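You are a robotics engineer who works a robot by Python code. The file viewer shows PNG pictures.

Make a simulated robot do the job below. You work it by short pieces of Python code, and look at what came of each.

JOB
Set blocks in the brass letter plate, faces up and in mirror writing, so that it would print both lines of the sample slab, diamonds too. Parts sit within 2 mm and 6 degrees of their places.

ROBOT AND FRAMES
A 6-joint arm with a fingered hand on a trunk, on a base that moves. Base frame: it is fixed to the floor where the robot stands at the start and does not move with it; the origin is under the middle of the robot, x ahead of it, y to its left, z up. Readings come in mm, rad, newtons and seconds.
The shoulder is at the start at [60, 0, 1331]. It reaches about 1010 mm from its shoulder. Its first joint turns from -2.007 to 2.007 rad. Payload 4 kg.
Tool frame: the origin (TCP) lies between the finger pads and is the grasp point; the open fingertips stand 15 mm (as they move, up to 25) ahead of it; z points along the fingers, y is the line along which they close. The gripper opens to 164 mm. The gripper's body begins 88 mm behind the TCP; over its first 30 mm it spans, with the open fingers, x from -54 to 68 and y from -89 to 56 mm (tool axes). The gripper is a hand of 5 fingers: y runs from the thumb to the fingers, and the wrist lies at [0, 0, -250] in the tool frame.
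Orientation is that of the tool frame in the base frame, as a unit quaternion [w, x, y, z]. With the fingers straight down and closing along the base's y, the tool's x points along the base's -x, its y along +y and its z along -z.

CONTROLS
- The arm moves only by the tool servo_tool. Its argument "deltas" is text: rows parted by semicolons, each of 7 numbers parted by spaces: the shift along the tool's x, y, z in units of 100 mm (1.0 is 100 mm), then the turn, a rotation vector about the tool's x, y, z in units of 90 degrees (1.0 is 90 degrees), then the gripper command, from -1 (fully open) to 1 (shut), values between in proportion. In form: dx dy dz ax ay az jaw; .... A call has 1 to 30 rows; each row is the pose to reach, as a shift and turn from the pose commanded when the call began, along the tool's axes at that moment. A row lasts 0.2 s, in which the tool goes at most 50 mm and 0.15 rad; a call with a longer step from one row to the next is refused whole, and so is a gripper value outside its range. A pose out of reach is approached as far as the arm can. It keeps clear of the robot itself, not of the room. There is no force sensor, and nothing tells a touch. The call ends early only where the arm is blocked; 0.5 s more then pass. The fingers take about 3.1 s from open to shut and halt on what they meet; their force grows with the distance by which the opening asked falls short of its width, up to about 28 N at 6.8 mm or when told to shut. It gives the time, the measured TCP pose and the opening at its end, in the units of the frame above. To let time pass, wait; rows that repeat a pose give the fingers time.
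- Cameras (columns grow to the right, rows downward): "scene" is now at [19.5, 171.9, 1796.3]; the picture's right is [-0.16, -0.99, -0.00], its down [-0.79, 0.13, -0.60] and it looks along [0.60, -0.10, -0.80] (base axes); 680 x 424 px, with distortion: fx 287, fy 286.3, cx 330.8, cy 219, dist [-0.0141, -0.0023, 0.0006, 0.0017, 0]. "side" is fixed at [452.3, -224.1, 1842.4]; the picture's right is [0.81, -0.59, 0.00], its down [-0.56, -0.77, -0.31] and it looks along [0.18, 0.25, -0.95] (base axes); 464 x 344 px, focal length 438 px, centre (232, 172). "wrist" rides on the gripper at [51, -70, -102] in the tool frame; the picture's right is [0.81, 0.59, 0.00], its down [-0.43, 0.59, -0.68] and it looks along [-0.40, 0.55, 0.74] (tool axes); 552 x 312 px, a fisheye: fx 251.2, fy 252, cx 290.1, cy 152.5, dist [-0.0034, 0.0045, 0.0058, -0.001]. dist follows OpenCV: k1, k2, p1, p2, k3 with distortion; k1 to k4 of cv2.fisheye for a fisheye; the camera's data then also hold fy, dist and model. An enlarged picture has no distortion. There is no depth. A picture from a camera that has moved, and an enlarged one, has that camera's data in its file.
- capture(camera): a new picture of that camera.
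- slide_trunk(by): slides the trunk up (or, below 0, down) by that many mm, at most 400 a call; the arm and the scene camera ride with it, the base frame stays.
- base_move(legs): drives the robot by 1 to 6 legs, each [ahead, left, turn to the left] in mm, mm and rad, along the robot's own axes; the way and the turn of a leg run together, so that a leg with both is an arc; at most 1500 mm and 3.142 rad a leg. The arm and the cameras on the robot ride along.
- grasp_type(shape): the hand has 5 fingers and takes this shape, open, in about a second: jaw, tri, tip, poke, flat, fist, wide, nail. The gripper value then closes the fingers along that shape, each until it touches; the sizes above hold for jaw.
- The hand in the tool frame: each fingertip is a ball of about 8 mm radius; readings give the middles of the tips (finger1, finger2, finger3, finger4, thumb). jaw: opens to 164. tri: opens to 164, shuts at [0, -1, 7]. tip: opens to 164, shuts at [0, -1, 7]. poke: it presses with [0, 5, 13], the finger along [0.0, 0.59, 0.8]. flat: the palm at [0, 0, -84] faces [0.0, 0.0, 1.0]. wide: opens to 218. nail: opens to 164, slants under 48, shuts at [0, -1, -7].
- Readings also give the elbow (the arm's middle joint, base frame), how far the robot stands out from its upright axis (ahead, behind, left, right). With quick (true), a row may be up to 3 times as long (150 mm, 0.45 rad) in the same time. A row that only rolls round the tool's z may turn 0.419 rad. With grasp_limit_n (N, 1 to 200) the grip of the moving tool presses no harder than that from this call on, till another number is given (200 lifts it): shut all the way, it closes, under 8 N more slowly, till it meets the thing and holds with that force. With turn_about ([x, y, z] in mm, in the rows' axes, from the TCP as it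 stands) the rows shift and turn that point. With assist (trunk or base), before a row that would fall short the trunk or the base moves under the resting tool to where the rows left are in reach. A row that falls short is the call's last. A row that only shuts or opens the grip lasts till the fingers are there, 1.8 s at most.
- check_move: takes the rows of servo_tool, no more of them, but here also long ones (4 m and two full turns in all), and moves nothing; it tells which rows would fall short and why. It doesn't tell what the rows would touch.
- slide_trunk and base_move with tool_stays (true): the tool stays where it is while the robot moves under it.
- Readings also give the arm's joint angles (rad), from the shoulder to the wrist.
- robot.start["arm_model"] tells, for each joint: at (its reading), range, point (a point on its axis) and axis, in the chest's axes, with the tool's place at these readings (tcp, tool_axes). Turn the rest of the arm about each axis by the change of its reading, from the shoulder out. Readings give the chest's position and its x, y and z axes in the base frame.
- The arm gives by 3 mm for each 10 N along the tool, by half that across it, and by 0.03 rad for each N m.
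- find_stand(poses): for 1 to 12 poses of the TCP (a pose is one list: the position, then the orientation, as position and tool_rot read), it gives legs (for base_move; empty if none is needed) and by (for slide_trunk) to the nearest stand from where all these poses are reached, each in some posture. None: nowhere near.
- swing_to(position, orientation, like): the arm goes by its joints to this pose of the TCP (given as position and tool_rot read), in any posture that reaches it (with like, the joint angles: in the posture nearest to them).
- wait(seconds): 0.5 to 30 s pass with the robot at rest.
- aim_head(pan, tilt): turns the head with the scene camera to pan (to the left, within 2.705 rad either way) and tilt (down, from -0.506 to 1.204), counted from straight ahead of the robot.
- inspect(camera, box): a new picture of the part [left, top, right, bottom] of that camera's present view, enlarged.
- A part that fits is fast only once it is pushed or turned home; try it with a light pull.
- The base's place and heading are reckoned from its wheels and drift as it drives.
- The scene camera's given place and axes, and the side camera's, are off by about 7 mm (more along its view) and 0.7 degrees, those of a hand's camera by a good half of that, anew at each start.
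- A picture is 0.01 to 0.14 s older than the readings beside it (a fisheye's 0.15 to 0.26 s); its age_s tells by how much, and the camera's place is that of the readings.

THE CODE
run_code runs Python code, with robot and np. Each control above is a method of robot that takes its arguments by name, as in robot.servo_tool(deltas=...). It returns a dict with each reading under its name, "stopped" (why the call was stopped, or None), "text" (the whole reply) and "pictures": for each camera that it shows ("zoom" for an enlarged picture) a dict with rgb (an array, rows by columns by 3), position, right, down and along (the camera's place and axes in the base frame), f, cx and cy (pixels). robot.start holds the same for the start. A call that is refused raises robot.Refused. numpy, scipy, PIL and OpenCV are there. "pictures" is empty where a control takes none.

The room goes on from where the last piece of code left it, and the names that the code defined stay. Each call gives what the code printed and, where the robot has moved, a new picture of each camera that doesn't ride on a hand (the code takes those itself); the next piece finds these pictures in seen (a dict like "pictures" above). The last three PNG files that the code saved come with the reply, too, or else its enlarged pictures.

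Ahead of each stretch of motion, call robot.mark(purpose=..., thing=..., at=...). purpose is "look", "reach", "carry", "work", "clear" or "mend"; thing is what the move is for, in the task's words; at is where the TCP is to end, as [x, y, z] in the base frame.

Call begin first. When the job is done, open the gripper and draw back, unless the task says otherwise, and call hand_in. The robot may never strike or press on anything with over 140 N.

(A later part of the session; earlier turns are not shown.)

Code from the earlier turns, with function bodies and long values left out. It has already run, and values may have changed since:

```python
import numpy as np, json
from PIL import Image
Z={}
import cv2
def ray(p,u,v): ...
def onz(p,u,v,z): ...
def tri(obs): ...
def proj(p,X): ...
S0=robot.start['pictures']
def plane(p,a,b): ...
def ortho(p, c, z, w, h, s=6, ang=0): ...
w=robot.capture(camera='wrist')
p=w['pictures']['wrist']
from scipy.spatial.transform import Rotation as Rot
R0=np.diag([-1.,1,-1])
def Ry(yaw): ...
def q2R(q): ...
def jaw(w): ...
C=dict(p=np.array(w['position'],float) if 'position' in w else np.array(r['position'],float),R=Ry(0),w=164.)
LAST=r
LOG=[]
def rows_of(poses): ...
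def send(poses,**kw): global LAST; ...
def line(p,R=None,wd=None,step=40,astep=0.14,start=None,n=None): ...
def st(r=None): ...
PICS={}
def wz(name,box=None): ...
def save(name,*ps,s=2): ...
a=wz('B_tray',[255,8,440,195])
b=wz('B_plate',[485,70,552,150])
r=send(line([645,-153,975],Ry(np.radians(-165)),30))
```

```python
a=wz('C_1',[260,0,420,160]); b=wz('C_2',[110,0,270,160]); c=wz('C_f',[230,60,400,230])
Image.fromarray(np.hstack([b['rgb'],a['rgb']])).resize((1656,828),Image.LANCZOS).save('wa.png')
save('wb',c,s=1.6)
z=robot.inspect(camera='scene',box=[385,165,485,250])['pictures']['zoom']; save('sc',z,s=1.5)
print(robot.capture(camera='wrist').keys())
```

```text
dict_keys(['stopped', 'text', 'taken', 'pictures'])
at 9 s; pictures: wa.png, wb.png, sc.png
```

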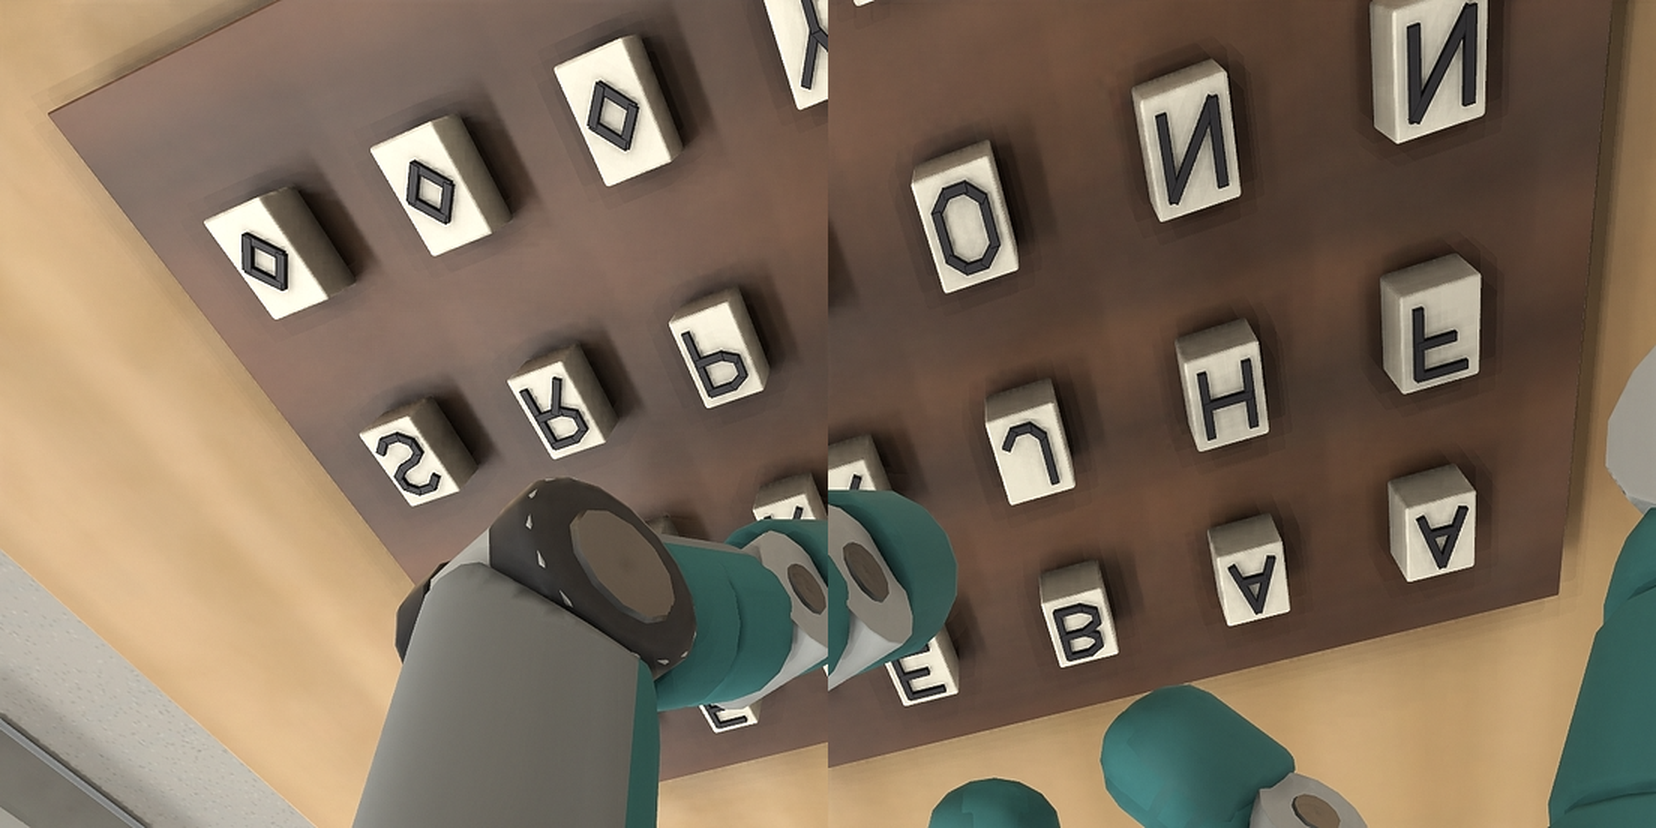

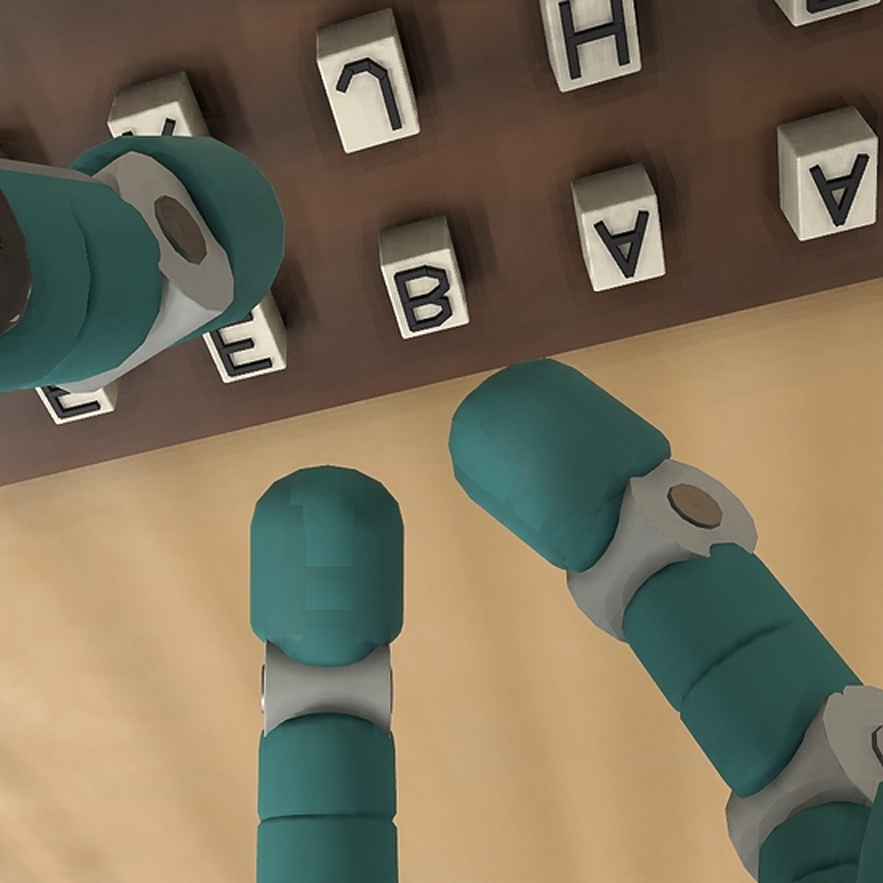

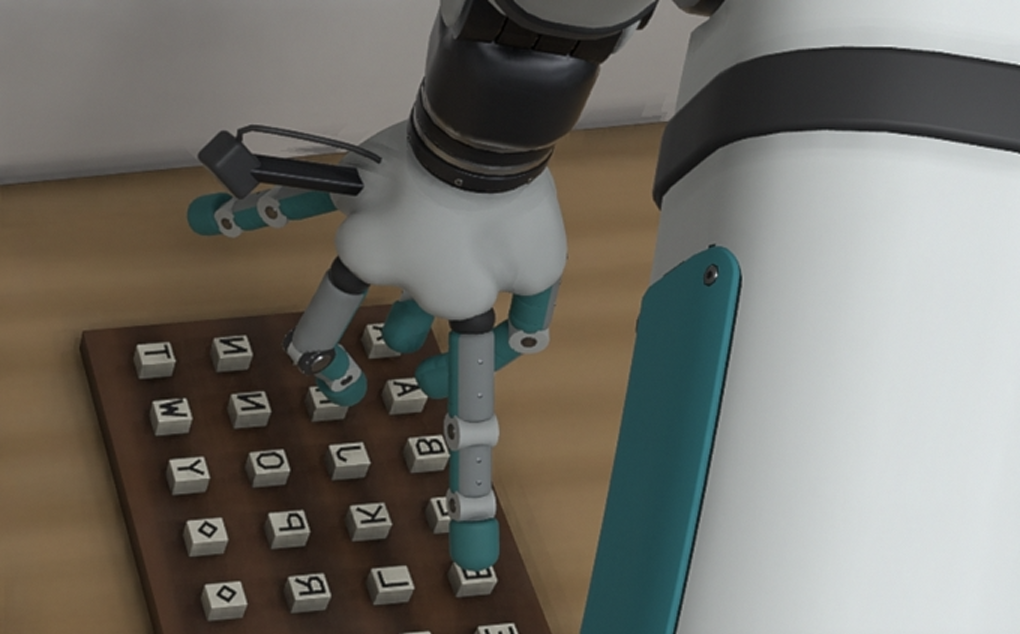

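```python
from scipy.optimize import least_squares
from scipy.ndimage import map_coordinates, gaussian_filter
from scipy.spatial import ConvexHull
def camT(p):
    R=np.stack([p['right'],p['down'],p['along']],1).astype(float); U,_,V=np.linalg.svd(R)
    T=np.eye(4);T[:3,:3]=U@V;T[:3,3]=p['position'];return T
def mk(v):
    T=np.eye(4);T[:3,:3]=Rot.from_rotvec(v[3:6]).as_matrix();T[:3,3]=v[:3];return T
def unmk(T): return np.r_[T[:3,3],Rot.from_matrix(T[:3,:3]).as_rotvec()]
def PT(p,R): T=np.eye(4);T[:3,:3]=R;T[:3,3]=p;return T
inv=np.linalg.inv
def ap(T,X): return np.asarray(X,float)@T[:3,:3].T+T[:3,3]
def pj(p,Xc): return np.stack([p['cx']-.5+p['f']*Xc[...,0]/Xc[...,2],p['cy']-.5+p['f']*Xc[...,1]/Xc[...,2]],-1)
for n in ['A','B','C']:
    p=PICS[n]; print(n,unmk(inv(PT(*p['meas']))@camT(p))*[1,1,1,1000,1000,1000])
p=S0['wrist']; print(unmk(inv(PT(robot.start['position'],q2R(robot.start['tool_rot'])))@camT(p))*[1,1,1,1000,1000,1000])
for n in ['A_tray','B_tray','C_1']: print(n,PICS[n]['position'],PICS[n[0]]['position'],PICS[n]['along']*1000,PICS[n[0]]['along']*1000)
# rough points
def zpt(n,u,v,s,z): return onz(PICS[n],u/s,v/s,z)
print('E',tri([(PICS['A_tray'],403/1.5,285/1.5),(PICS['B_tray'],152/1.5,465/1.5)]))
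print('D',tri([(PICS['A_tray'],642/1.5,545/1.5),(PICS['B_tray'],520/1.5,264/1.5),(PICS['C_2'],265/1.5,261/1.5)]))
print('B',tri([(PICS['A_tray'],130/1.5,442/1.5),(PICS['B_tray'],294/1.5,668/1.5),(PICS['C_1'],(1081-828)/1.5,632/1.5)]))
print('O',tri([(PICS['A_tray'],309/1.5,595/1.5),(PICS['B_tray'],493/1.5,584/1.5),(PICS['C_1'],(967-828)/1.5,228/1.5)]))
```

```text
A [  50.5   -70.5  -102.16 -722.18 -232.65  600.03]
B [  51.95  -68.8  -102.78 -716.53 -234.32  600.14]
C [  51.3   -70.08 -101.53 -718.23 -231.41  599.5 ]
[  50.8   -68.6  -101.26 -723.29 -233.27  599.35]
A_tray [ 344.3 -322.8 1218. ] [ 344.3 -322.8 1218. ] [ 396.8  548.7 -735.8] [ 396.8  548.7 -735.8]
B_tray [ 410.1  -97.3 1153.8] [ 410.1  -97.3 1153.8] [ 545.8 -398.1 -737.4] [ 545.8 -398.1 -737.4]
C_1 [ 675.9  -72.  1078.3] [ 675.9  -72.  1078.3] [-244.7 -629.8 -737.2] [-244.7 -629.8 -737.2]
E (array([ 537.58, -186.92,  880.57]), [2.23, 2.23])
D (array([544.14, -61.84, 883.34]), [3.45, 4.08, 2.93])
B (array([ 650.45, -196.2 ,  883.64]), [4.32, 3.03, 4.26])
O (array([ 656.31, -111.86,  882.65]), [4.06, 3.36, 4.01])
at 9 s; pictures: none, as the robot has not moved
```

```python
Mnom=np.eye(4)
Mnom[:3,:3]=np.mean([ (inv(PT(*PICS[n]['meas']))@camT(PICS[n]))[:3,:3] for n in 'ABC'],0)
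U,_,V=np.linalg.svd(Mnom[:3,:3]);Mnom[:3,:3]=U@V;Mnom[:3,3]=[51,-70,-102]
print(Mnom)
GRID=['TNFA','WNHA','YOJB','*PKE','*RLE','*SLE']
# parameters
P=dict(tray=np.array([630.,-131,890,-0.055]),tp=np.array([37.8,41.5]),blk=np.array([14.,18,12]),
       plate=np.array([777.,140,878,-0.035]),pp=np.array([36.,14.6]),pk=np.array([14.6,10.8]),mount=np.zeros(6))
def fr(v): return PT(v[:3],Rot.from_euler('z',v[3]).as_matrix())
def tray_pt(P,i,j,d=(0,0,0)): return ap(fr(P['tray']),np.stack(np.broadcast_arrays((2.5-np.asarray(i))*P['tp'][0],(1.5-np.asarray(j))*P['tp'][1],0*np.asarray(i)),-1)+d)
def pock_pt(P,i,j,d=(0,0,0)): return ap(fr(P['plate']),np.stack(np.broadcast_arrays((0.5-np.asarray(i))*P['pp'][0],(np.asarray(j)-4.5)*P['pp'][1],0*np.asarray(i)),-1)+d)
VIEWS={}
def addview(name,p,grp,kind): VIEWS[name]=dict(p=p,grp=grp,kind=kind); P.setdefault('g_'+grp,np.zeros(6))
def viewT(P,v):
    p=v['p']
    if v['kind']=='wrist': return PT(*p['cmd'])@mk(P['g_'+v['grp']])@Mnom@mk(P['mount'])
    return camT(p)@mk(P['g_'+v['grp']])
for n in ['A_tray','A_plate','B_tray','C_1','C_2','C_f']: addview(n,PICS[n],n[0],'wrist')
for n in ['s_tray','s_plate','t1','t2','t3']: addview(n,Z[n],'sc1','fix')
for n in ['s2_tray','s2_plate']: addview(n,Z[n],'sc2','fix')
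for n in ['tray','plate','p1','p2']: addview(n,Z[n],'side','fix')
# coarse points: (view, kind, i, j, u, v)
pts=[('A_tray','t',5,3,403/1.5,285/1.5),('A_tray','t',5,0,642/1.5,545/1.5),('A_tray','t',2,3,130/1.5,442/1.5),('A_tray','t',2,1,309/1.5,595/1.5),('A_tray','t',0,0,233/1.5,727/1.5),
('B_tray','t',5,3,152/1.5,465/1.5),('B_tray','t',5,0,520/1.5,264/1.5),('B_tray','t',2,3,294/1.5,668/1.5),('B_tray','t',2,1,493/1.5,584/1.5),('B_tray','t',0,3,365/1.5,768/1.5),
('C_2','t',5,0,265/1.5,261/1.5),('C_2','t',3,0,613/1.5,116/1.5),('C_2','t',5,1,408/1.5,463/1.5),('C_1','t',2,3,253/1.5,632/1.5),('C_1','t',2,1,139/1.5,228/1.5),('C_1','t',0,3,612/1.5,535/1.5),('C_1','t',1,1,364/1.5,150/1.5),
('s_tray','t',0,0,199,73),('s_tray','t',0,3,391,57),('s_tray','t',5,3,469,305),('s_tray','t',5,0,257,324),
('tray','t',0,0,267,61),('tray','t',0,3,344,167),('tray','t',5,3,178,277),('tray','t',5,0,106,163),
('s_plate','p',0,9,165,183),('s_plate','p',0,0,470,153),('s_plate','p',1,9,169,248),('s_plate','p',1,0,480,217),
('plate','p',0,9,192,86),('plate','p',0,0,303,233),('plate','p',1,9,148,112),('plate','p',1,0,259,261),
('A_plate','p',1,0,354/1.5,(1144-828)/1.5),('A_plate','p',0,0,251/1.5,(1182-828)/1.5),('A_plate','p',0,9,542/1.5,(1372-828)/1.5)]
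def prior(P,keys):
    r=[]
    for k in keys:
        v=P[k]
        if k=='mount': r+=list(v/np.array([3,3,3,.005,.005,.005]))
        elif k in('g_sc1','g_side'): r+=list(v/np.array([7,7,12,.012,.012,.012]))
        elif k=='g_sc2': r+=list((v-P['g_sc1'])/np.array([2,2,2,.004,.004,.004]))
        elif k.startswith('g_'): r+=list(v/np.array([.7,.7,.7,.003,.003,.003]))
    return np.array(r)
def solve(P,keys,fun,**kw):
    sz=[len(P[k]) for k in keys]; cs=np.cumsum([0]+sz)
    def un(x):
        Q=dict(P)
        for k,a,b in zip(keys,cs[:-1],cs[1:]): Q[k]=x[a:b]
        return Q
    s=least_squares(lambda x:np.r_[fun(un(x)),prior(un(x),keys)],np.concatenate([P[k] for k in keys]),x_scale='jac',**kw)
    P.update({k:v.copy() for k,v in un(s.x).items()}); return s
def fpts(Q):
    r=[]
    for n,k,i,j,u,v in pts:
        X=(tray_pt if k=='t' else pock_pt)(Q,i,j); V=VIEWS[n]
        r+=list((pj(V['p'],ap(inv(viewT(Q,V)),X))-[u,v])/1.5)
    return np.array(r)
P['g_sc2']=np.zeros(6)
s=solve(P,['tray','tp','plate','pp','mount','g_A','g_B','g_C','g_sc1','g_side'],fpts)
np.set_printoptions(precision=3)
for k,v in P.items(): print(k,v)
print(np.round(fpts(P)*1.5,1))
```

```text
[[   0.81   -0.43   -0.4    51.  ]
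 [   0.59    0.59    0.55  -70.  ]
 [  -0.     -0.68    0.74 -102.  ]
 [   0.      0.      0.      1.  ]]
tray [ 634.899 -133.605  886.877   -0.064]
tp [38.009 41.986]
blk [14. 18. 12.]
plate [783.002 140.972 878.238  -0.042]
pp [36.105 14.71 ]
pk [14.6 10.8]
mount [-3.175 -0.3   -1.329 -0.005 -0.002 -0.003]
g_A [-0.081 -0.002 -0.175 -0.001 -0.002  0.001]
g_B [-0.049 -0.133  0.044  0.    -0.    -0.001]
g_C [ 0.027 -0.017  0.089 -0.     0.001 -0.   ]
g_sc1 [-4.212  1.648 11.117 -0.003  0.003  0.006]
g_sc2 [0. 0. 0. 0. 0. 0.]
g_side [1.834 0.306 0.38  0.001 0.004 0.   ]
[ 1.1 -1.2 -0.8  0.2 -1.   0.7 -0.9  0.3  1.9  0.5 -0.1  0.3 -0.8 -0.6  0.5  0.2  0.5  0.3 -0.1 -0.2  0.   0.3  0.3 -0.2  0.4  0.5 -0.4 -1.7 -0.6 -0.3  0.4
  1.6  0.  -0.3  0.7 -0.2  0.6 -0.2 -0.7 -0.4 -0.9  0.2  1.1  0.5 -0.8  0.5  0.  -0.6  0.   0.2 -0.1  0.2  0.5  0.1 -0.2  0.2  0.  -0.  -0.4  0.1  0.4 -0.2
 -0.2  0.1 -0.1 -0.5 -0.2 -0.2  0.5  0.2 -0.7  0.1]
at 9 s; pictures: none, as the robot has not moved
```

```python
SG=np.array([[sx,sy,sz] for sx in(-.5,.5) for sy in(-.5,.5) for sz in(0,-1)])
def samp(img,uv): return map_coordinates(img,[uv[...,1],uv[...,0]],order=1,mode='nearest')
def prep(p):
    if 'g' not in p:
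        f=p['rgb'].astype(np.float32); p['g']=gaussian_filter(f.mean(2),.6); p['ch']=[gaussian_filter(f[...,k],1) for k in range(3)]
    return p
def edge_search(p,a,b,cen,rng,sign,test,fr_=np.linspace(.18,.82,6),minstep=20,img='g'):
    # returns (t, point, outward normal); sign=+1: inside brighter
    prep(p); d=b-a; L=np.linalg.norm(d)
    if L<6: return []
    t=d/L; n=np.array([t[1],-t[0]])
    if n@(a-cen)<0: n=-n
    out=[]; s=np.arange(-rng-2,rng+2.01,.25); H,W=p['g'].shape
    for f in fr_:
        q=a+d*f
        if not(rng+6<q[0]<W-rng-6 and rng+6<q[1]<H-rng-6): continue
        pr=np.mean([samp(p[img],q+s[:,None]*n+k*t) for k in(-1,0,1)],0)
        g=-sign*(pr[8:]-pr[:-8]); ss=s[4:-4]; k=int(np.argmax(g))
        if k<4 or k>len(g)-5 or g[k]<minstep: continue
        w=np.clip(g[k-4:k+5]-.5*g[k],0,None); e=q+n*(w@ss[k-4:k+5]/w.sum())
        ci=np.array([samp(c,(e-2.5*n)[None])[0] for c in p['ch']]); co=np.array([samp(c,(e+3.5*n)[None])[0] for c in p['ch']])
        if test(ci,co): out.append((f,e,n))
    return out
whitish=lambda c: c[0]>=c[1]-4 and c[0]<1.3*c[2]+8 and c[0]>95
brown=lambda c: c[0]>c[1]+3 and c[0]<150 and c[1]<115
brass=lambda c: c[0]>c[2]*1.7+10
def box_edges(p,Tc,Xw,rng,test,**kw):
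    uv=pj(p,ap(inv(Tc),Xw))
    if (ap(inv(Tc),Xw)[:,2]<10).any(): return []
    h=ConvexHull(uv).vertices; cen=uv.mean(0); out=[]
    for a,b in zip(h,np.roll(h,-1)):
        for f,e,n in edge_search(p,uv[a],uv[b],cen,rng,1,test,**kw): out.append((SG[a]+(SG[b]-SG[a])*f,e,n))
    return out
RC=np.array([[-.5,-.5,0],[.5,-.5,0],[.5,.5,0],[-.5,.5,0]])
def rect_edges(p,Tc,Xw,rng):
    uv=pj(p,ap(inv(Tc),Xw)); cen=uv.mean(0); out=[]
    for a in range(4):
        b=(a+1)%4
        for f,e,n in edge_search(p,uv[a],uv[b],cen,rng,-1,lambda ci,co: ci.max()<95 and brass(co)): out.append((RC[a]+(RC[b]-RC[a])*f,e,n))
    return out
INTRAY={(i,j) for i in range(6) for j in range(4)}; EMPTY={(i,j) for i in range(2) for j in range(10)}
def collect(P,V,rng,what='tp'):
    p=V['p'];Tc=viewT(P,V);o=[]
    if 't' in what:
      for i,j in V.setdefault('intray',set(INTRAY)):
        for l,e,n in box_edges(p,Tc,tray_pt(P,i,j,SG*P['blk']),rng,lambda ci,co:whitish(ci) and brown(co)): o.append([0,i,j,*l,*e,*n])
    if 'p' in what:
      for i,j in V.setdefault('empty',set(EMPTY)):
        for l,e,n in rect_edges(p,Tc,pock_pt(P,i,j,RC*[*P['pk'],0]),rng): o.append([1,i,j,*l,*e,*n])
    V['obs']=np.array(o).reshape(-1,10); return len(o)
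def eres(Q,V):
    o=V['obs']
    X=np.where(o[:,:1]==0,tray_pt(Q,o[:,1],o[:,2],o[:,3:6]*Q['blk']),pock_pt(Q,o[:,1],o[:,2],o[:,3:6]*[*Q['pk'],0]))
    return ((pj(V['p'],ap(inv(viewT(Q,V)),X))-o[:,6:8])*o[:,8:10]).sum(1)
def rob(r,c=.7): return np.sign(r)*c*np.sqrt(np.log1p((r/c)**2))
def fedge(Q): return np.concatenate([rob(eres(Q,V))/1.0 for V in VIEWS.values() if len(V['obs'])])
P['g_sc2']=P['g_sc1'].copy()
def show(V,P,s=1.5):
    im=cv2.resize(V['p']['rgb'],None,fx=s,fy=s,interpolation=cv2.INTER_CUBIC).copy();T=inv(viewT(P,V))
    for i,j in V.get('intray',INTRAY):
        Xc=ap(T,tray_pt(P,i,j,SG*P['blk']))
        if (Xc[:,2]<10).any(): continue
        uv=(pj(V['p'],Xc)+.5)*s-.5
        for a in range(8):
            for b in range(a):
                if np.count_nonzero(SG[a]!=SG[b])==1: cv2.line(im,tuple(int(x) for x in uv[a]*16),tuple(int(x) for x in uv[b]*16),(0,255,0),1,cv2.LINE_AA,4)
    for i in range(2):
      for j in range(10):
        Xc=ap(T,pock_pt(P,i,j,RC*[*P['pk'],0]))
        if (Xc[:,2]<10).any(): continue
        cv2.polylines(im,[(((pj(V['p'],Xc)+.5)*s-.5)*16).astype(np.int32)],True,(255,0,0),1,cv2.LINE_AA,4)
    return im
for n in ['s2_tray','s2_plate']: V2=VIEWS.pop(n)
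KEYS=['tray','tp','blk','plate','pp','pk','mount','g_A','g_B','g_C','g_sc1','g_side']
for rng in (6,4,3):
    for V in VIEWS.values(): collect(P,V,rng)
    s=solve(P,KEYS,fedge)
for n,V in VIEWS.items(): r_=eres(P,V); print(n,len(r_),np.median(np.abs(r_)),np.median(r_))
for k,v in P.items(): print(k,v)
cov=np.linalg.inv(s.jac.T@s.jac);print(np.sqrt(np.diag(cov))[:23])
Image.fromarray(np.hstack([show(VIEWS['C_1'],P),show(VIEWS['A_plate'],P)])).save('wa.png')
```

```text
A_tray 675 0.08984755158112163 0.043108790351640676
A_plate 478 0.07414421358578838 -0.07168085626065787
B_tray 654 0.1256224973170049 0.0514586499570355
C_1 278 0.12331795303538061 -0.07569476653112295
C_2 130 0.29763127839378467 -0.24242696037926342
C_f 154 0.14068934574245934 -0.05934971223658166
s_tray 693 0.1617998873026713 -0.07271686596261974
s_plate 480 0.14016245045772074 0.1118562361459759
t1 306 0.22030444802927296 0.01127209271227757
t2 321 0.22142107360308846 0.04260946830490909
t3 308 0.19396370325887224 -0.01152201349226423
tray 576 0.14348500025994687 -0.00801641471996389
plate 480 0.11198764552772536 0.10467400841759254
p1 401 0.13671526037412335 -0.06991517001576053
p2 336 0.09073946559145535 -0.047285759193039324
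tray [ 634.574 -133.776  886.749   -0.063]
tp [38.129 42.155]
blk [13.388 17.723 12.433]
plate [782.057 140.002 879.612  -0.045]
pp [36.158 14.646]
pk [13.764 10.916]
mount [-2.724  0.017 -2.004 -0.005 -0.003 -0.005]
g_A [-0.109 -0.06  -0.452 -0.002  0.     0.001]
g_B [ 0.05  -0.102  0.326  0.002 -0.002 -0.001]
g_C [-0.02   0.015  0.045 -0.001 -0.001 -0.001]
g_sc1 [-4.837  4.599 15.333 -0.     0.004  0.008]
g_sc2 [-4.212  1.648 11.117 -0.003  0.003  0.006]
g_side [1.971 1.303 1.768 0.002 0.004 0.002]
[0.824 0.818 3.283 0.004 0.198 0.218 0.075 0.094 0.084 2.002 2.253 3.304 0.004 0.192 0.076 0.079 0.065 0.906 2.137 2.105 0.002 0.003 0.003]
at 9 s; pictures: wa.png
```

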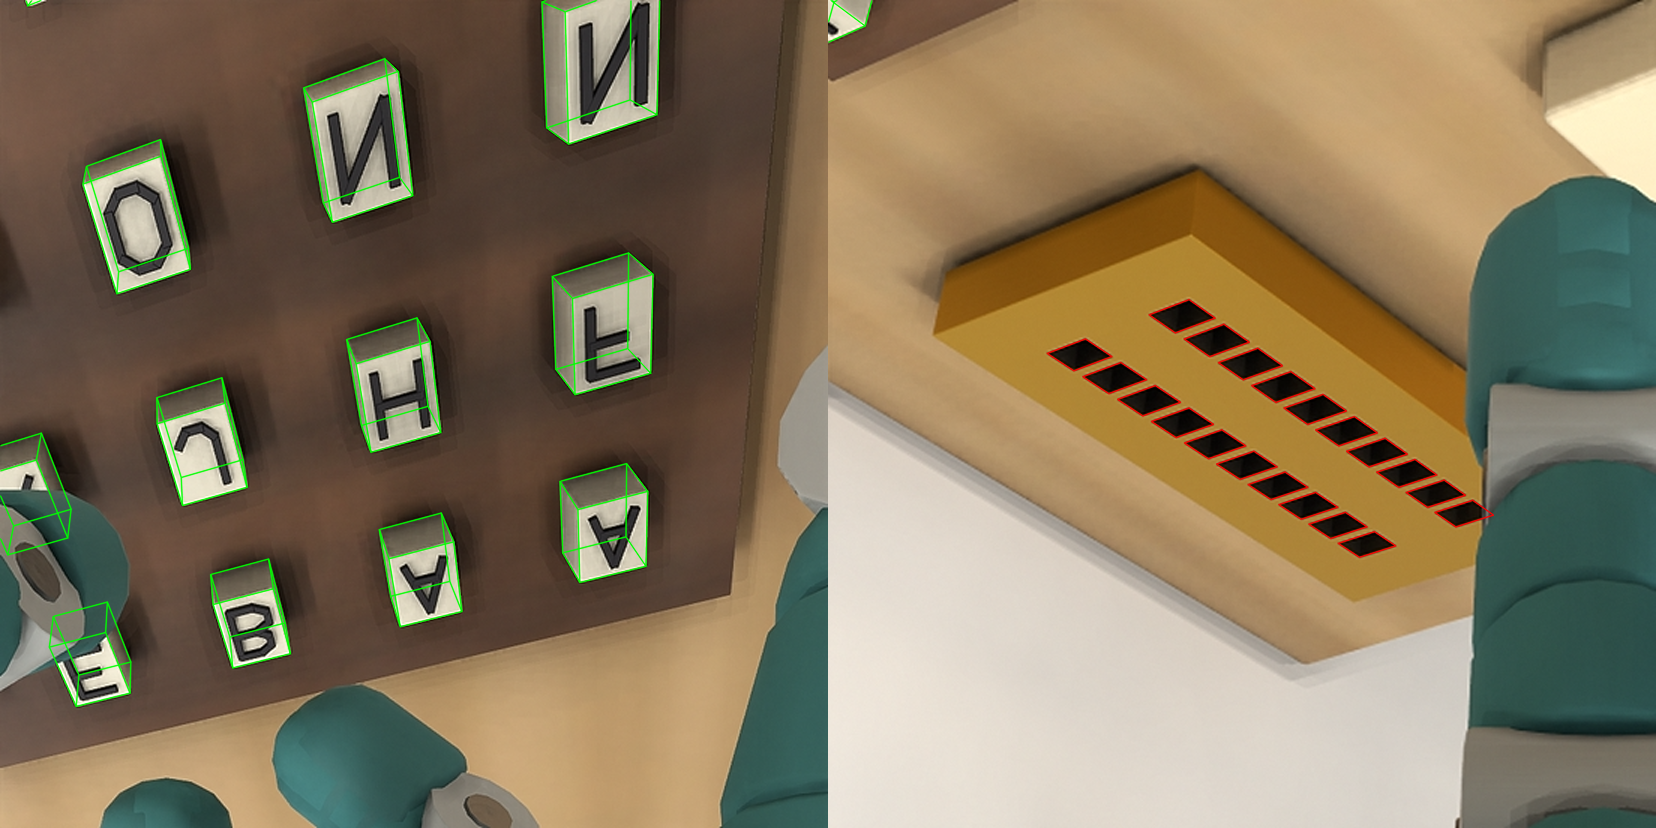

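```python
P['tp']=np.array([38.,42]);P['pp']=np.array([36.,14.6])
KEYS=['tray','blk','plate','pk','mount','g_A','g_B','g_C','g_sc1','g_side']
s=solve(P,KEYS,fedge)
for k,v in P.items(): print(k,v)
def Mt(): return Mnom@mk(P['mount'])
print(Mt())
def draw_tips(p,tips,s=1.6,rad=8,im=None):
    im=cv2.resize(p['rgb'],None,fx=s,fy=s,interpolation=cv2.INTER_CUBIC).copy() if im is None else im
    for t in tips:
        c=ap(inv(Mt()),t); 
        if c[2]<20: continue
        d=np.linalg.norm(c); n=c/d; e1=np.cross(n,[0,1,0]);e1/=np.linalg.norm(e1);e2=np.cross(n,e1)
        a=np.linspace(0,2*np.pi,60)[:,None]; X=c*(1-rad**2/d**2)+rad*np.sqrt(1-rad**2/d**2)*(np.cos(a)*e1+np.sin(a)*e2)
        cv2.polylines(im,[(((pj(p,X)+.5)*s-.5)*16).astype(np.int32)],True,(255,255,0),1,cv2.LINE_AA,4)
    return im
c=PICS['C_f']
Image.fromarray(draw_tips(c,c['tips'],2)).save('wa.png')
z=robot.inspect(camera='scene',box=[408,195,448,228])['pictures']['zoom']; save('sc',z,s=1.5)
```

```text
tray [ 634.2   -134.112  887.952   -0.064]
tp [38. 42.]
blk [13.339 17.663 12.392]
plate [781.225 138.68  880.865  -0.045]
pp [36.  14.6]
pk [13.712 10.881]
mount [-2.944  0.665 -1.764 -0.005 -0.003 -0.005]
g_A [-0.16  -0.087 -0.243 -0.002  0.     0.001]
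g_B [ 0.16  -0.093  0.374  0.002 -0.002 -0.001]
g_C [-0.107  0.053 -0.226 -0.    -0.001 -0.001]
g_sc1 [-3.581  4.386 18.081 -0.     0.004  0.008]
g_sc2 [-4.212  1.648 11.117 -0.003  0.003  0.006]
g_side [3.309 1.771 3.772 0.002 0.003 0.002]
[[   0.809   -0.427   -0.403   49.033]
 [   0.587    0.595    0.549  -72.304]
 [   0.005   -0.681    0.732 -103.745]
 [   0.       0.       0.       1.   ]]
at 9 s; pictures: wa.png, sc.png
```

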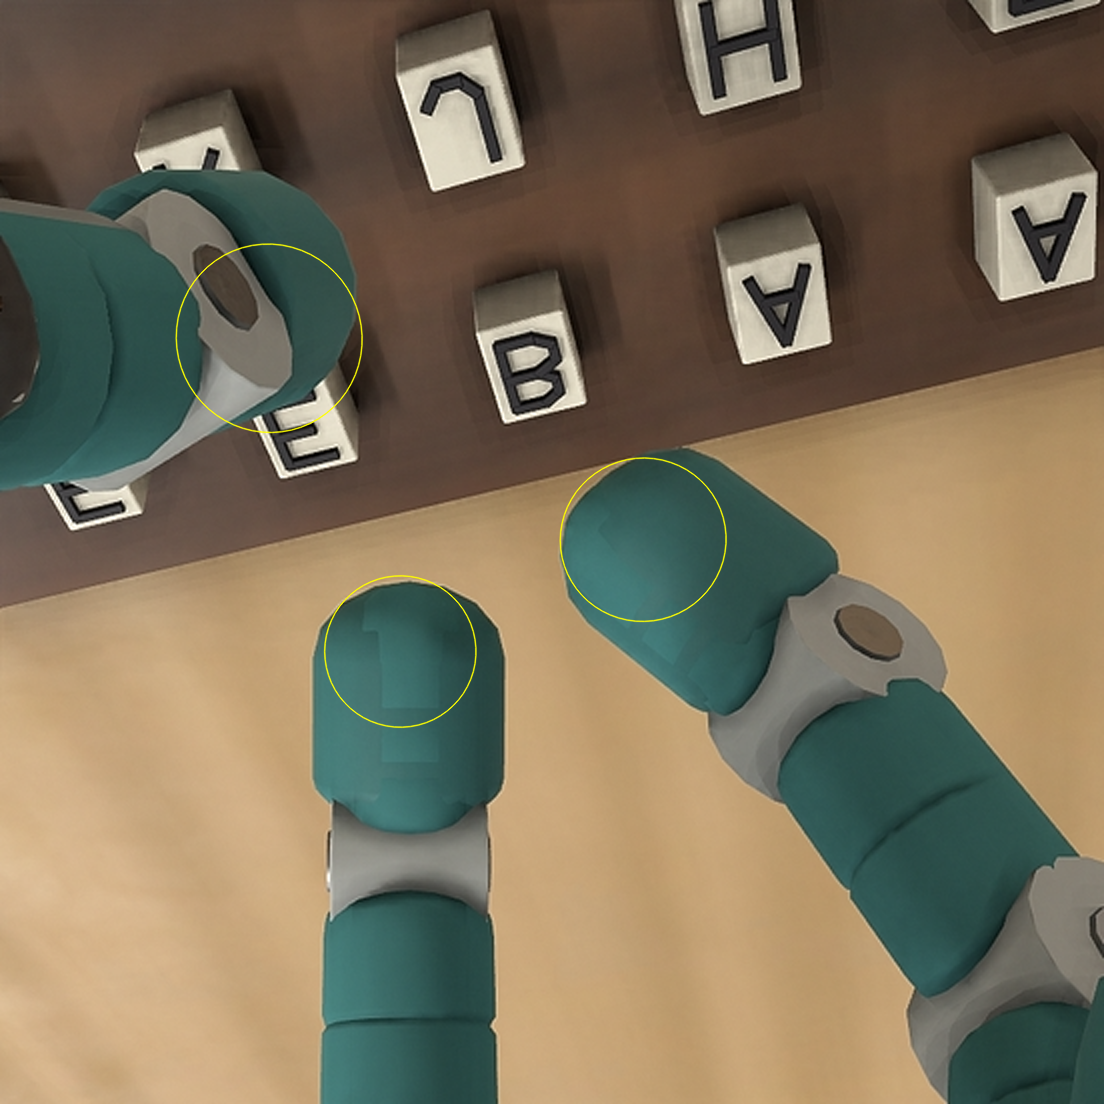

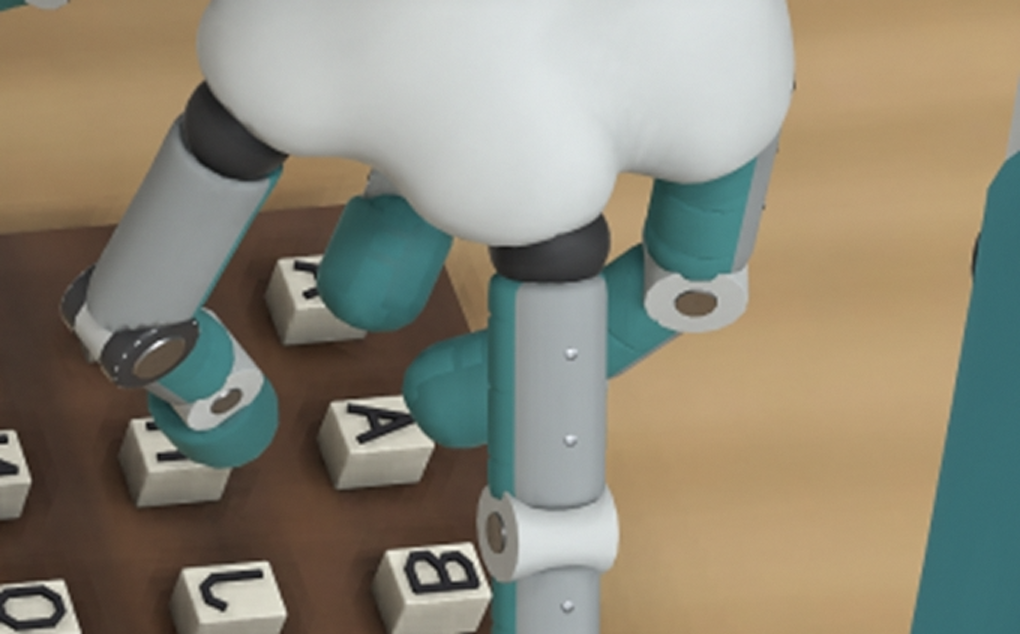

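```python
def tray_(p,u,v):
    d=np.array([(u+.5-p['cx'])/p['f'],(v+.5-p['cy'])/p['f'],1]); M=Mt(); return M[:3,3],M[:3,:3]@d/np.linalg.norm(d)
def onfinger(p,u,v,az,off):
    o,d=tray_(p,u,v); e=np.array([np.cos(az),np.sin(az),0]); n=np.array([-e[1],e[0],0]); n*=np.sign(n@o)
    X=o+d*(off-n@o)/(n@d); return np.array([X@e,X[2]])
for off in (7.5,8.5):
    print('f2 distal joint r,z',onfinger(c,869/2,631/2,np.radians(54),off),'thumb',onfinger(c,225/2,286/2,np.radians(-90),off))
print('f2 outline (centre plane)')
for uv in [(562,545),(580,495),(620,465),(683,448),(740,480),(835,552),(570,585),(620,645),(705,710)]:
    print(uv,onfinger(c,uv[0]/2,uv[1]/2,np.radians(54),0))
print(np.hypot(c['tips'][:,0],c['tips'][:,1]),c['tips'][:,2])
# side-on look at finger 3 from the scene camera
for n,bx in dict(f=[412,205,442,224]).items():
    z=robot.inspect(camera='scene',box=bx)['pictures']['zoom']
zs=robot.inspect(camera='side',box=[225,200,330,278])['pictures']['zoom']; save('sc',zs,s=2)
```

```text
f2 distal joint r,z [41.398 -7.199] thumb [ 34.478 -11.113]
f2 distal joint r,z [40.446 -8.492] thumb [ 35.388 -13.343]
f2 outline (centre plane)
(562, 545) [15.253  3.611]
(580, 495) [18.055 12.398]
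(620, 465) [23.378 19.532]
(683, 448) [31.758 26.004]
(740, 480) [38.108 22.859]
(835, 552) [47.662 14.309]
(570, 585) [15.529 -2.035]
(620, 645) [19.792 -8.68 ]
(705, 710) [ 27.307 -14.531]
[114.539  23.381  21.989 114.4    21.901] [-8.1  6.   6.5 -7.3  4.6]
at 9 s; pictures: sc.png
```

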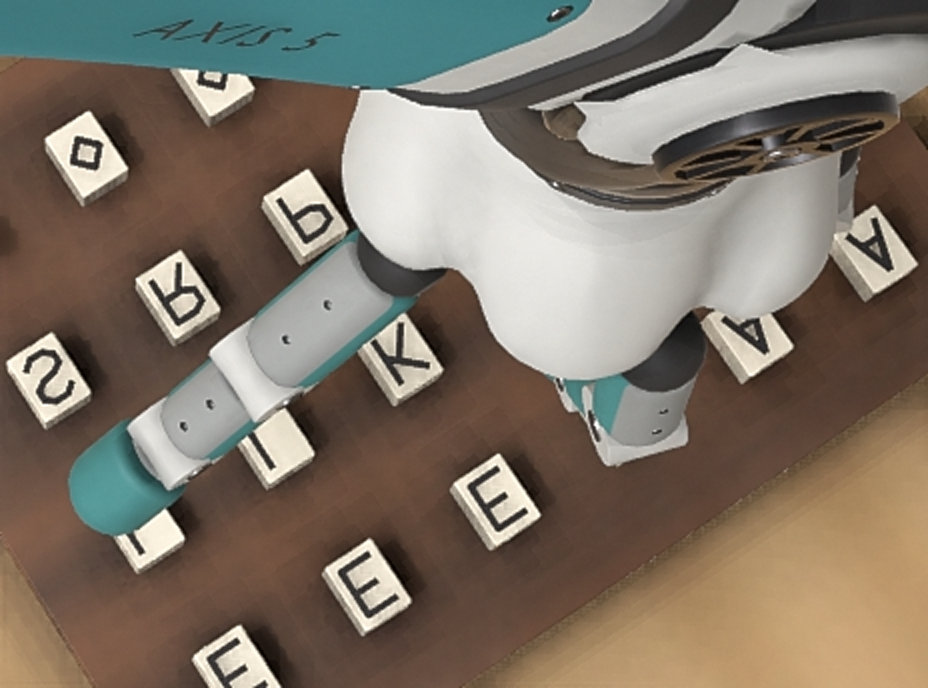

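```python
FLIP=np.diag([1.,-1,-1])
def Tblk_tray(i,j): return PT(tray_pt(P,i,j),Rot.from_euler('z',P['tray'][3]).as_matrix()@FLIP)
def Tblk_plate(i,j): return PT(pock_pt(P,i,j,(0,0,P['blk'][2])),Rot.from_euler('z',P['plate'][3]+np.pi/2).as_matrix()@FLIP)
def mkG(d=2.5,x0=-.5,y0=0,tau=-1.5):
    R=Rot.from_euler('y',tau,degrees=True).as_matrix()@Rot.from_euler('z',-18,degrees=True).as_matrix()
    return PT(np.array([x0,y0,d])-R@np.array([-5.2,-1.69,7]),R)
G=mkG()
def up(T,h): T=T.copy();T[2,3]+=h;return T
def fit_pose(names,what,rngs=(14,6,3),verbose=True):
    grp=VIEWS[names[0]]['grp']; Vs=[VIEWS[n] for n in names]
    for rng in rngs:
        for V in Vs: collect(P,V,rng,what)
        s=solve(P,['g_'+grp],lambda Q:np.concatenate([rob(eres(Q,V),max(.7,rng/5))*2 for V in Vs if len(V['obs'])]))
    r_=np.concatenate([eres(P,V) for V in Vs if len(V['obs'])]); g=P['g_'+grp]
    T=PT(*Vs[0]['p']['cmd'])@mk(g); e=T[:3,3]-Vs[0]['p']['cmd'][0]
    if verbose: print(grp,'n',len(r_),'med',round(float(np.median(np.abs(r_))),2),'err base',e,'rot mrad',(T[:3,:3]@g[3:]*1000).round(1))
    return T
def look(name,what,boxes=([240,50,400,210],),**kw):
    ns=[]
    for k,b in enumerate(boxes):
        addview(name+'_%d'%k,wz(name+'_%d'%k,b),name,'wrist'); ns.append(name+'_%d'%k)
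        VIEWS[ns[-1]]['intray']=set(INTRAY);VIEWS[ns[-1]]['empty']=set(EMPTY)
    return fit_pose(ns,what,**kw)
Tg=Tblk_tray(2,2)@G; print(Tg)
T=up(Tg,14)
robot.mark(purpose='reach',thing='J block in the tray',at=Tg[:3,3].round(1).tolist())
r=send(line(T[:3,3],T[:3,:3],24,step=25)); st()
Ta=look('D','t',([240,50,400,210],[250,0,400,110]))
print('tool in block frame',unmk(inv(Tblk_tray(2,2))@Ta),'wanted',unmk(inv(Tblk_tray(2,2))@T))
V=VIEWS['D_0']; Image.fromarray(draw_tips(V['p'],V['p']['tips'],2,im=show(V,P,2))).save('wa.png')
```

```text
[[   0.968    0.248   -0.026  656.966]
 [   0.248   -0.969    0.002 -156.604]
 [  -0.025   -0.008   -1.     892.306]
 [   0.       0.       0.       1.   ]]
t 9.9 pos [656.2, -156.2, 907.1] cmd [ 656.966 -156.604  906.306] rot err mrad [2.302 6.618 2.076] w 25.6 
 tips [[109.7, -35.8, -8.3], [10.0, 14.3, 5.4], [-10.3, 13.2, 5.7], [-112.0, -36.2, -10.4], [0.0, -16.6, 3.8]] 
 j [0.419, 1.103, 0.0, 1.386, -0.014, 0.682, 0.911]
D n 268 med 0.22 err base [-1.48  -0.084  1.123] rot mrad [-4.1  8.5  3.2]
tool in block frame [  3.677   0.178 -19.478   0.001  -0.035  -0.317] wanted [  5.149   0.    -18.354   0.004  -0.026  -0.314]
at 10 s; pictures: scene, side, wa.png
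```

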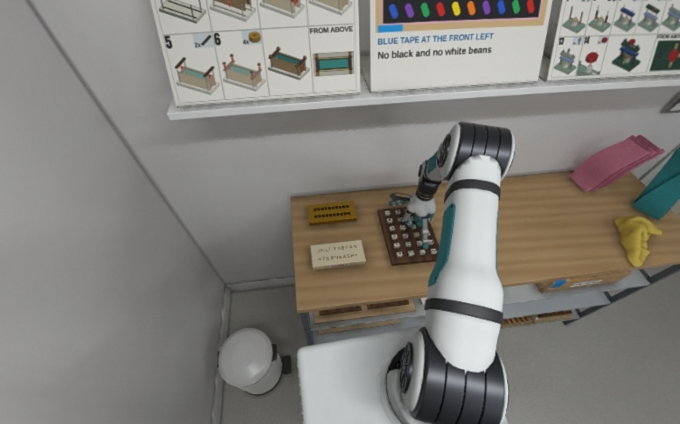

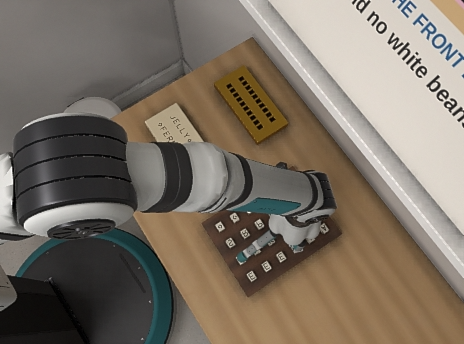

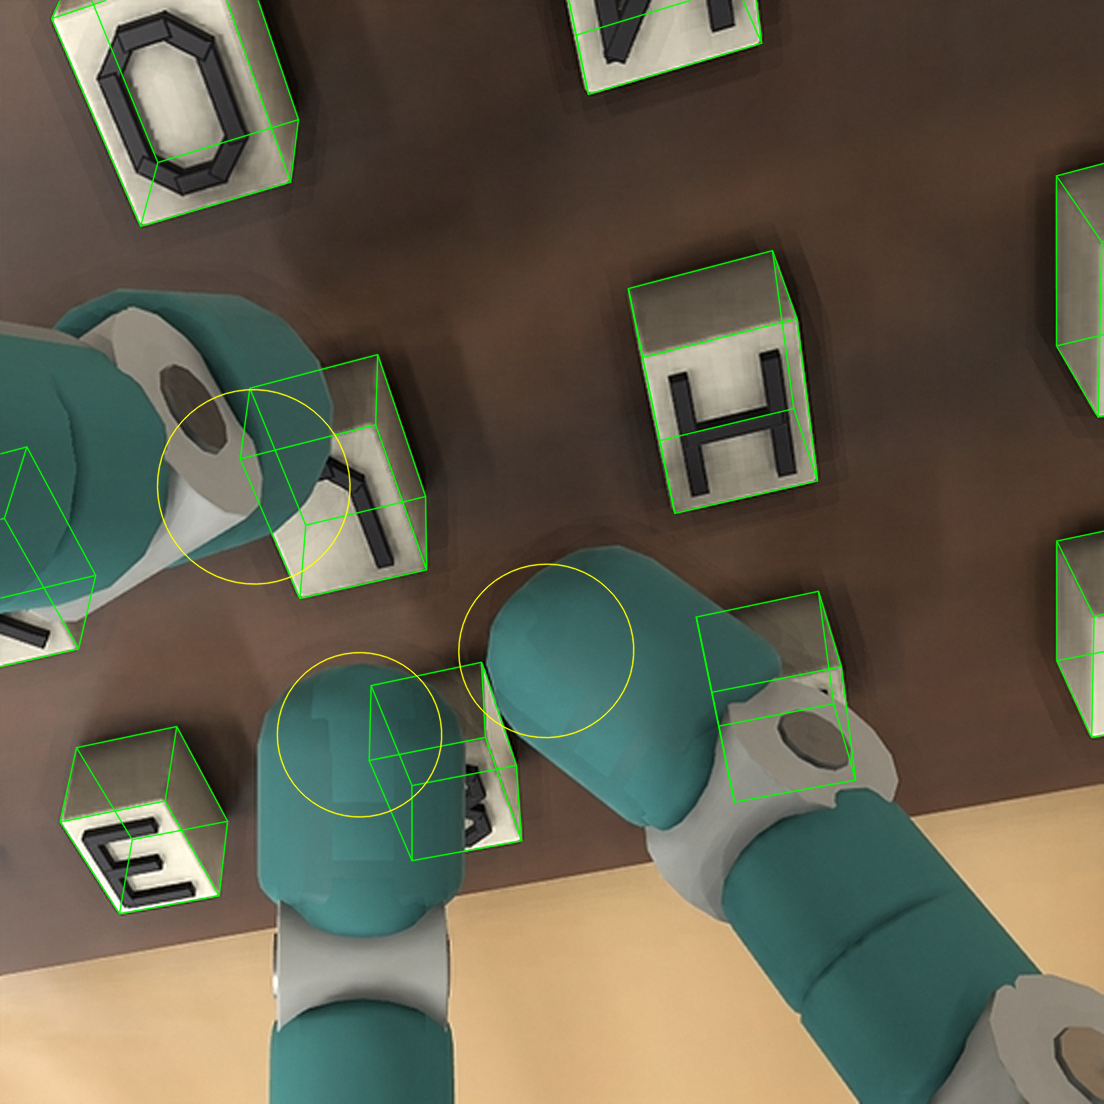

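```python
d0=PICS['D_0']
print('C f2',onfinger(c,869/2,631/2,np.radians(54),8),'th',onfinger(c,225/2,286/2,np.radians(-90),8))
print('D f2',onfinger(d0,814/2,740/2,np.radians(54),8),'th',onfinger(d0,194/2,408/2,np.radians(-90),8))
def teal_mask(p):
    f=p['rgb'].astype(float); return gaussian_filter((f[...,1]-f[...,0]),.8)>12
def min_r(p,az,zr=(-5,15),rr=(5,45),wid=11):
    # smallest radius of a sphere of radius rho that stays inside the finger's outline, as a function of z
    pass
d1=wz('D_f',[230,60,400,230])
print(np.abs(d1['rgb'].astype(int)-c['rgb']).mean())
im=draw_tips(d1,d1['tips'],1.5)
nom=[[20*np.cos(a),20*np.sin(a),7] for a in np.radians([54,126,-90])]
im2=draw_tips(d1,nom,1.5)
Image.fromarray(np.hstack([im,im2])).save('wa.png')
z=robot.inspect(camera='scene',box=[400,205,446,240])['pictures']['zoom']; save('sc',z,s=1.5)
print(LAST['text'])
```

```text
C f2 [40.922 -7.845] th [ 34.933 -12.228]
D f2 [37.276 -8.35 ] th [ 32.341 -12.23 ]
32.47737804557866
clock: 9.9
position: [656.2, -156.2, 907.1]
tool_rot: [-0.004, 0.992, 0.126, -0.016]
gripper_width: 25.6
shape: tip
fingertips: [[109.7, -35.8, -8.3], [10.0, 14.3, 5.4], [-10.3, 13.2, 5.7], [-112.0, -36.2, -10.4], [0.0, -16.6, 3.8]]
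joint angles: [0.419, 1.103, 0.0, 1.386, -0.014, 0.682, 0.911]
elbow: [408.2, -44.5, 1455.3]
joints allow a turn about the tool's z of: [2.094, -3.84]
trunk travel left (down, up): [-859.0, 131.0]
robot x, y, heading: [41.0, 90.0, -0.004]
stands out: [723.0, 346.0, 308.0, 308.0]
chest position: [48.2, 90.1, 1331.3]
chest axes: [[1.0, -0.0002, -0.0022], [0.0002, 1.0, 0.0002], [0.0022, -0.0002, 1.0]]
head pan, tilt: [-0.162, 0.922]
at 10 s; pictures: wa.png, sc.png
```

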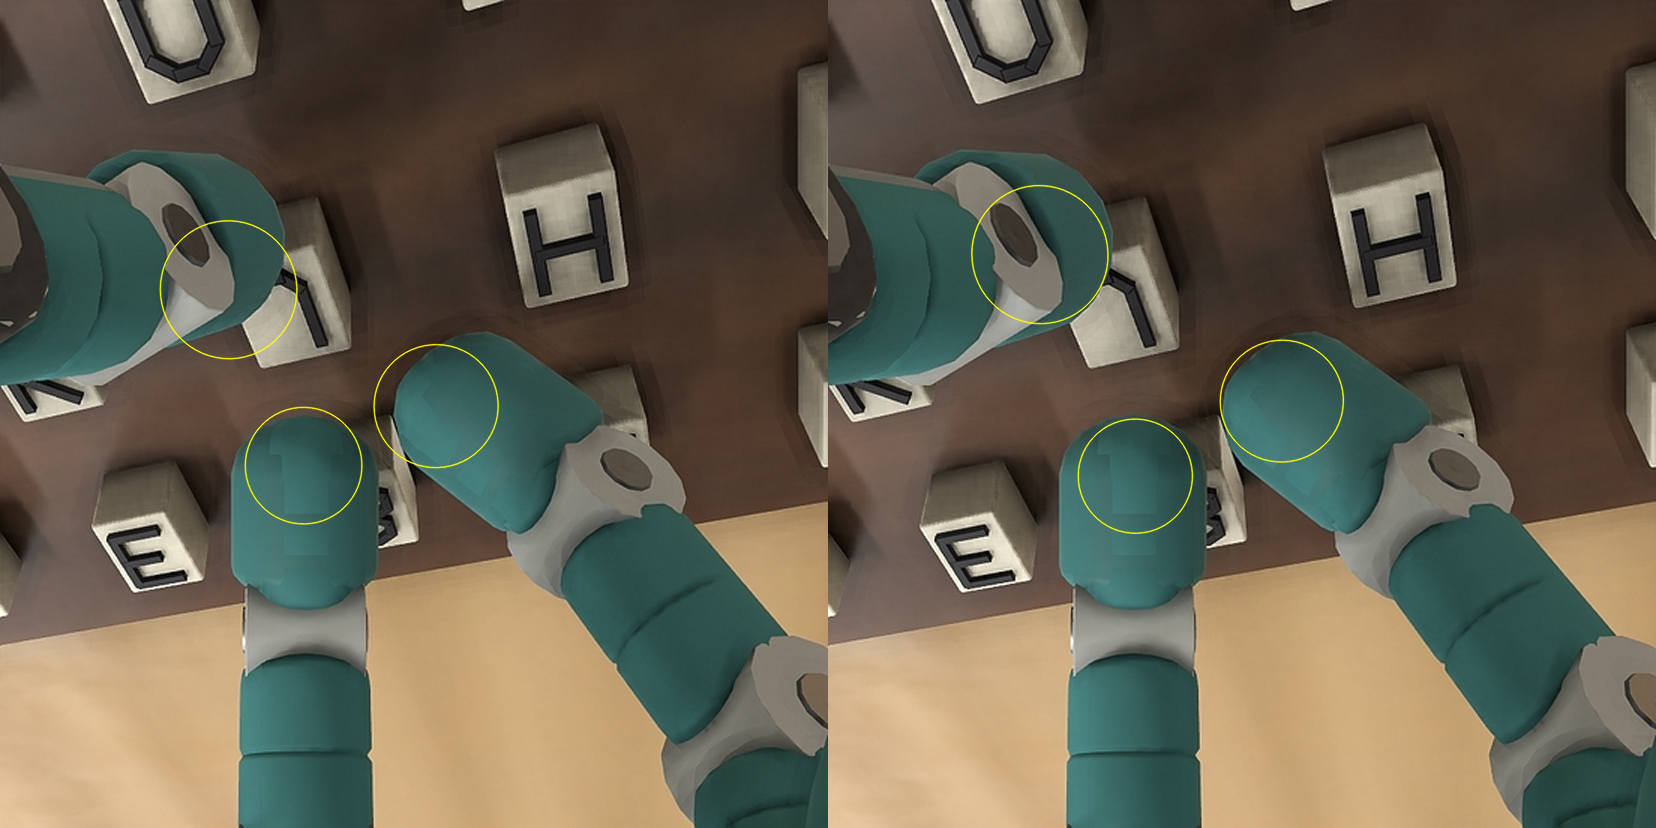

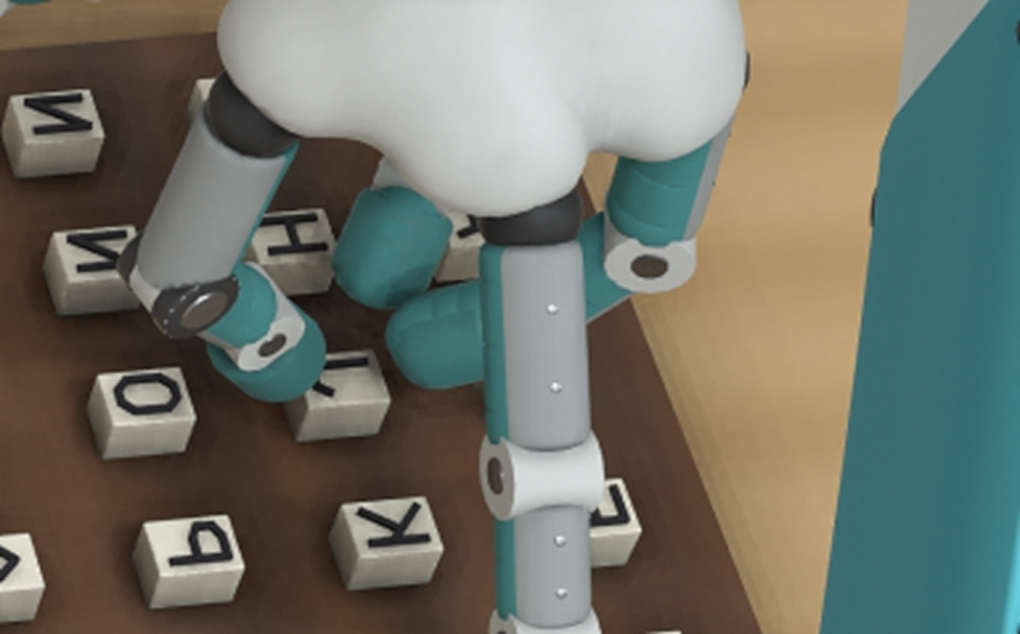

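```python
def ba(extra=(),keys=('tray','plate','mount','g_sc1','g_side'),names=None):
    Vs=[V for n,V in VIEWS.items() if len(V.get('obs',[])) and (names is None or V['grp'] in names)]
    ks=list(keys)+sorted({'g_'+V['grp'] for V in Vs if V['kind']=='wrist'})+list(extra)
    def f(Q): return np.concatenate([rob(eres(Q,V)) for V in Vs])
    s=solve(P,ks,f,max_nfev=15)
    for k in ks: print(k,P[k]*([1,1,1,1000,1000,1000][:len(P[k])]))
    return s
s=ba()
Ta=PT(*PICS['D_0']['cmd'])@mk(P['g_D'])
e=Ta[:3,3]-C['p']; print(e)
Tg=Tblk_tray(2,2)@G
r=send(line(Tg[:3,3]-e,Tg[:3,:3],24,n=3)); st()
Ta=look('E','t',([240,50,400,210],[250,0,400,110]))
print('tool in block frame',unmk(inv(Tblk_tray(2,2))@Ta),'wanted',unmk(G))
V=VIEWS['E_0']; Image.fromarray(draw_tips(V['p'],nom,2,im=show(V,P,2))).save('wa.png')
z=robot.inspect(camera='scene',box=[400,212,446,247])['pictures']['zoom']; save('sc',z,s=1.5)
```

```text
tray [ 634.612 -134.336  887.367  -64.423]
plate [781.869 138.332 880.277 -46.074]
mount [-2.929  0.487 -1.334 -7.019 -4.311 -5.927]
g_sc1 [-3.971  4.25  18.919 -0.264  4.874  8.663]
g_side [3.58  1.82  4.373 1.719 3.333 3.112]
g_A [-0.158 -0.281  0.032 -1.44   2.413  1.52 ]
g_B [ 0.398  0.117  0.634  2.378  0.145 -0.115]
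g_C [ 0.522  0.188  0.054 -0.142  0.731  0.197]
g_D [-0.867 -0.142 -0.796 -1.446 -6.583 -2.377]
[-0.854 -0.079  0.819]
t 10.9 pos [657.7, -155.2, 893.2] cmd [ 658.213 -156.769  890.903] rot err mrad [0.321 6.368 2.944] w 24.3 
 tips [[113.4, -36.6, -10.9], [9.7, 16.1, 5.9], [-12.6, 15.9, 7.0], [-110.9, -36.2, -8.8], [-0.2, -20.4, 6.5]] 
 j [0.417, 1.14, 0.0, 1.358, -0.014, 0.674, 0.911]
E n 186 med 0.3 err base [-0.359 -0.286  0.883] rot mrad [-0.3  3.3  1.6]
tool in block frame [ 5.657  0.175 -4.419  0.004 -0.029 -0.316] wanted [ 5.149  0.    -4.354  0.004 -0.026 -0.314]
at 11 s; pictures: scene, side, wa.png, sc.png
```

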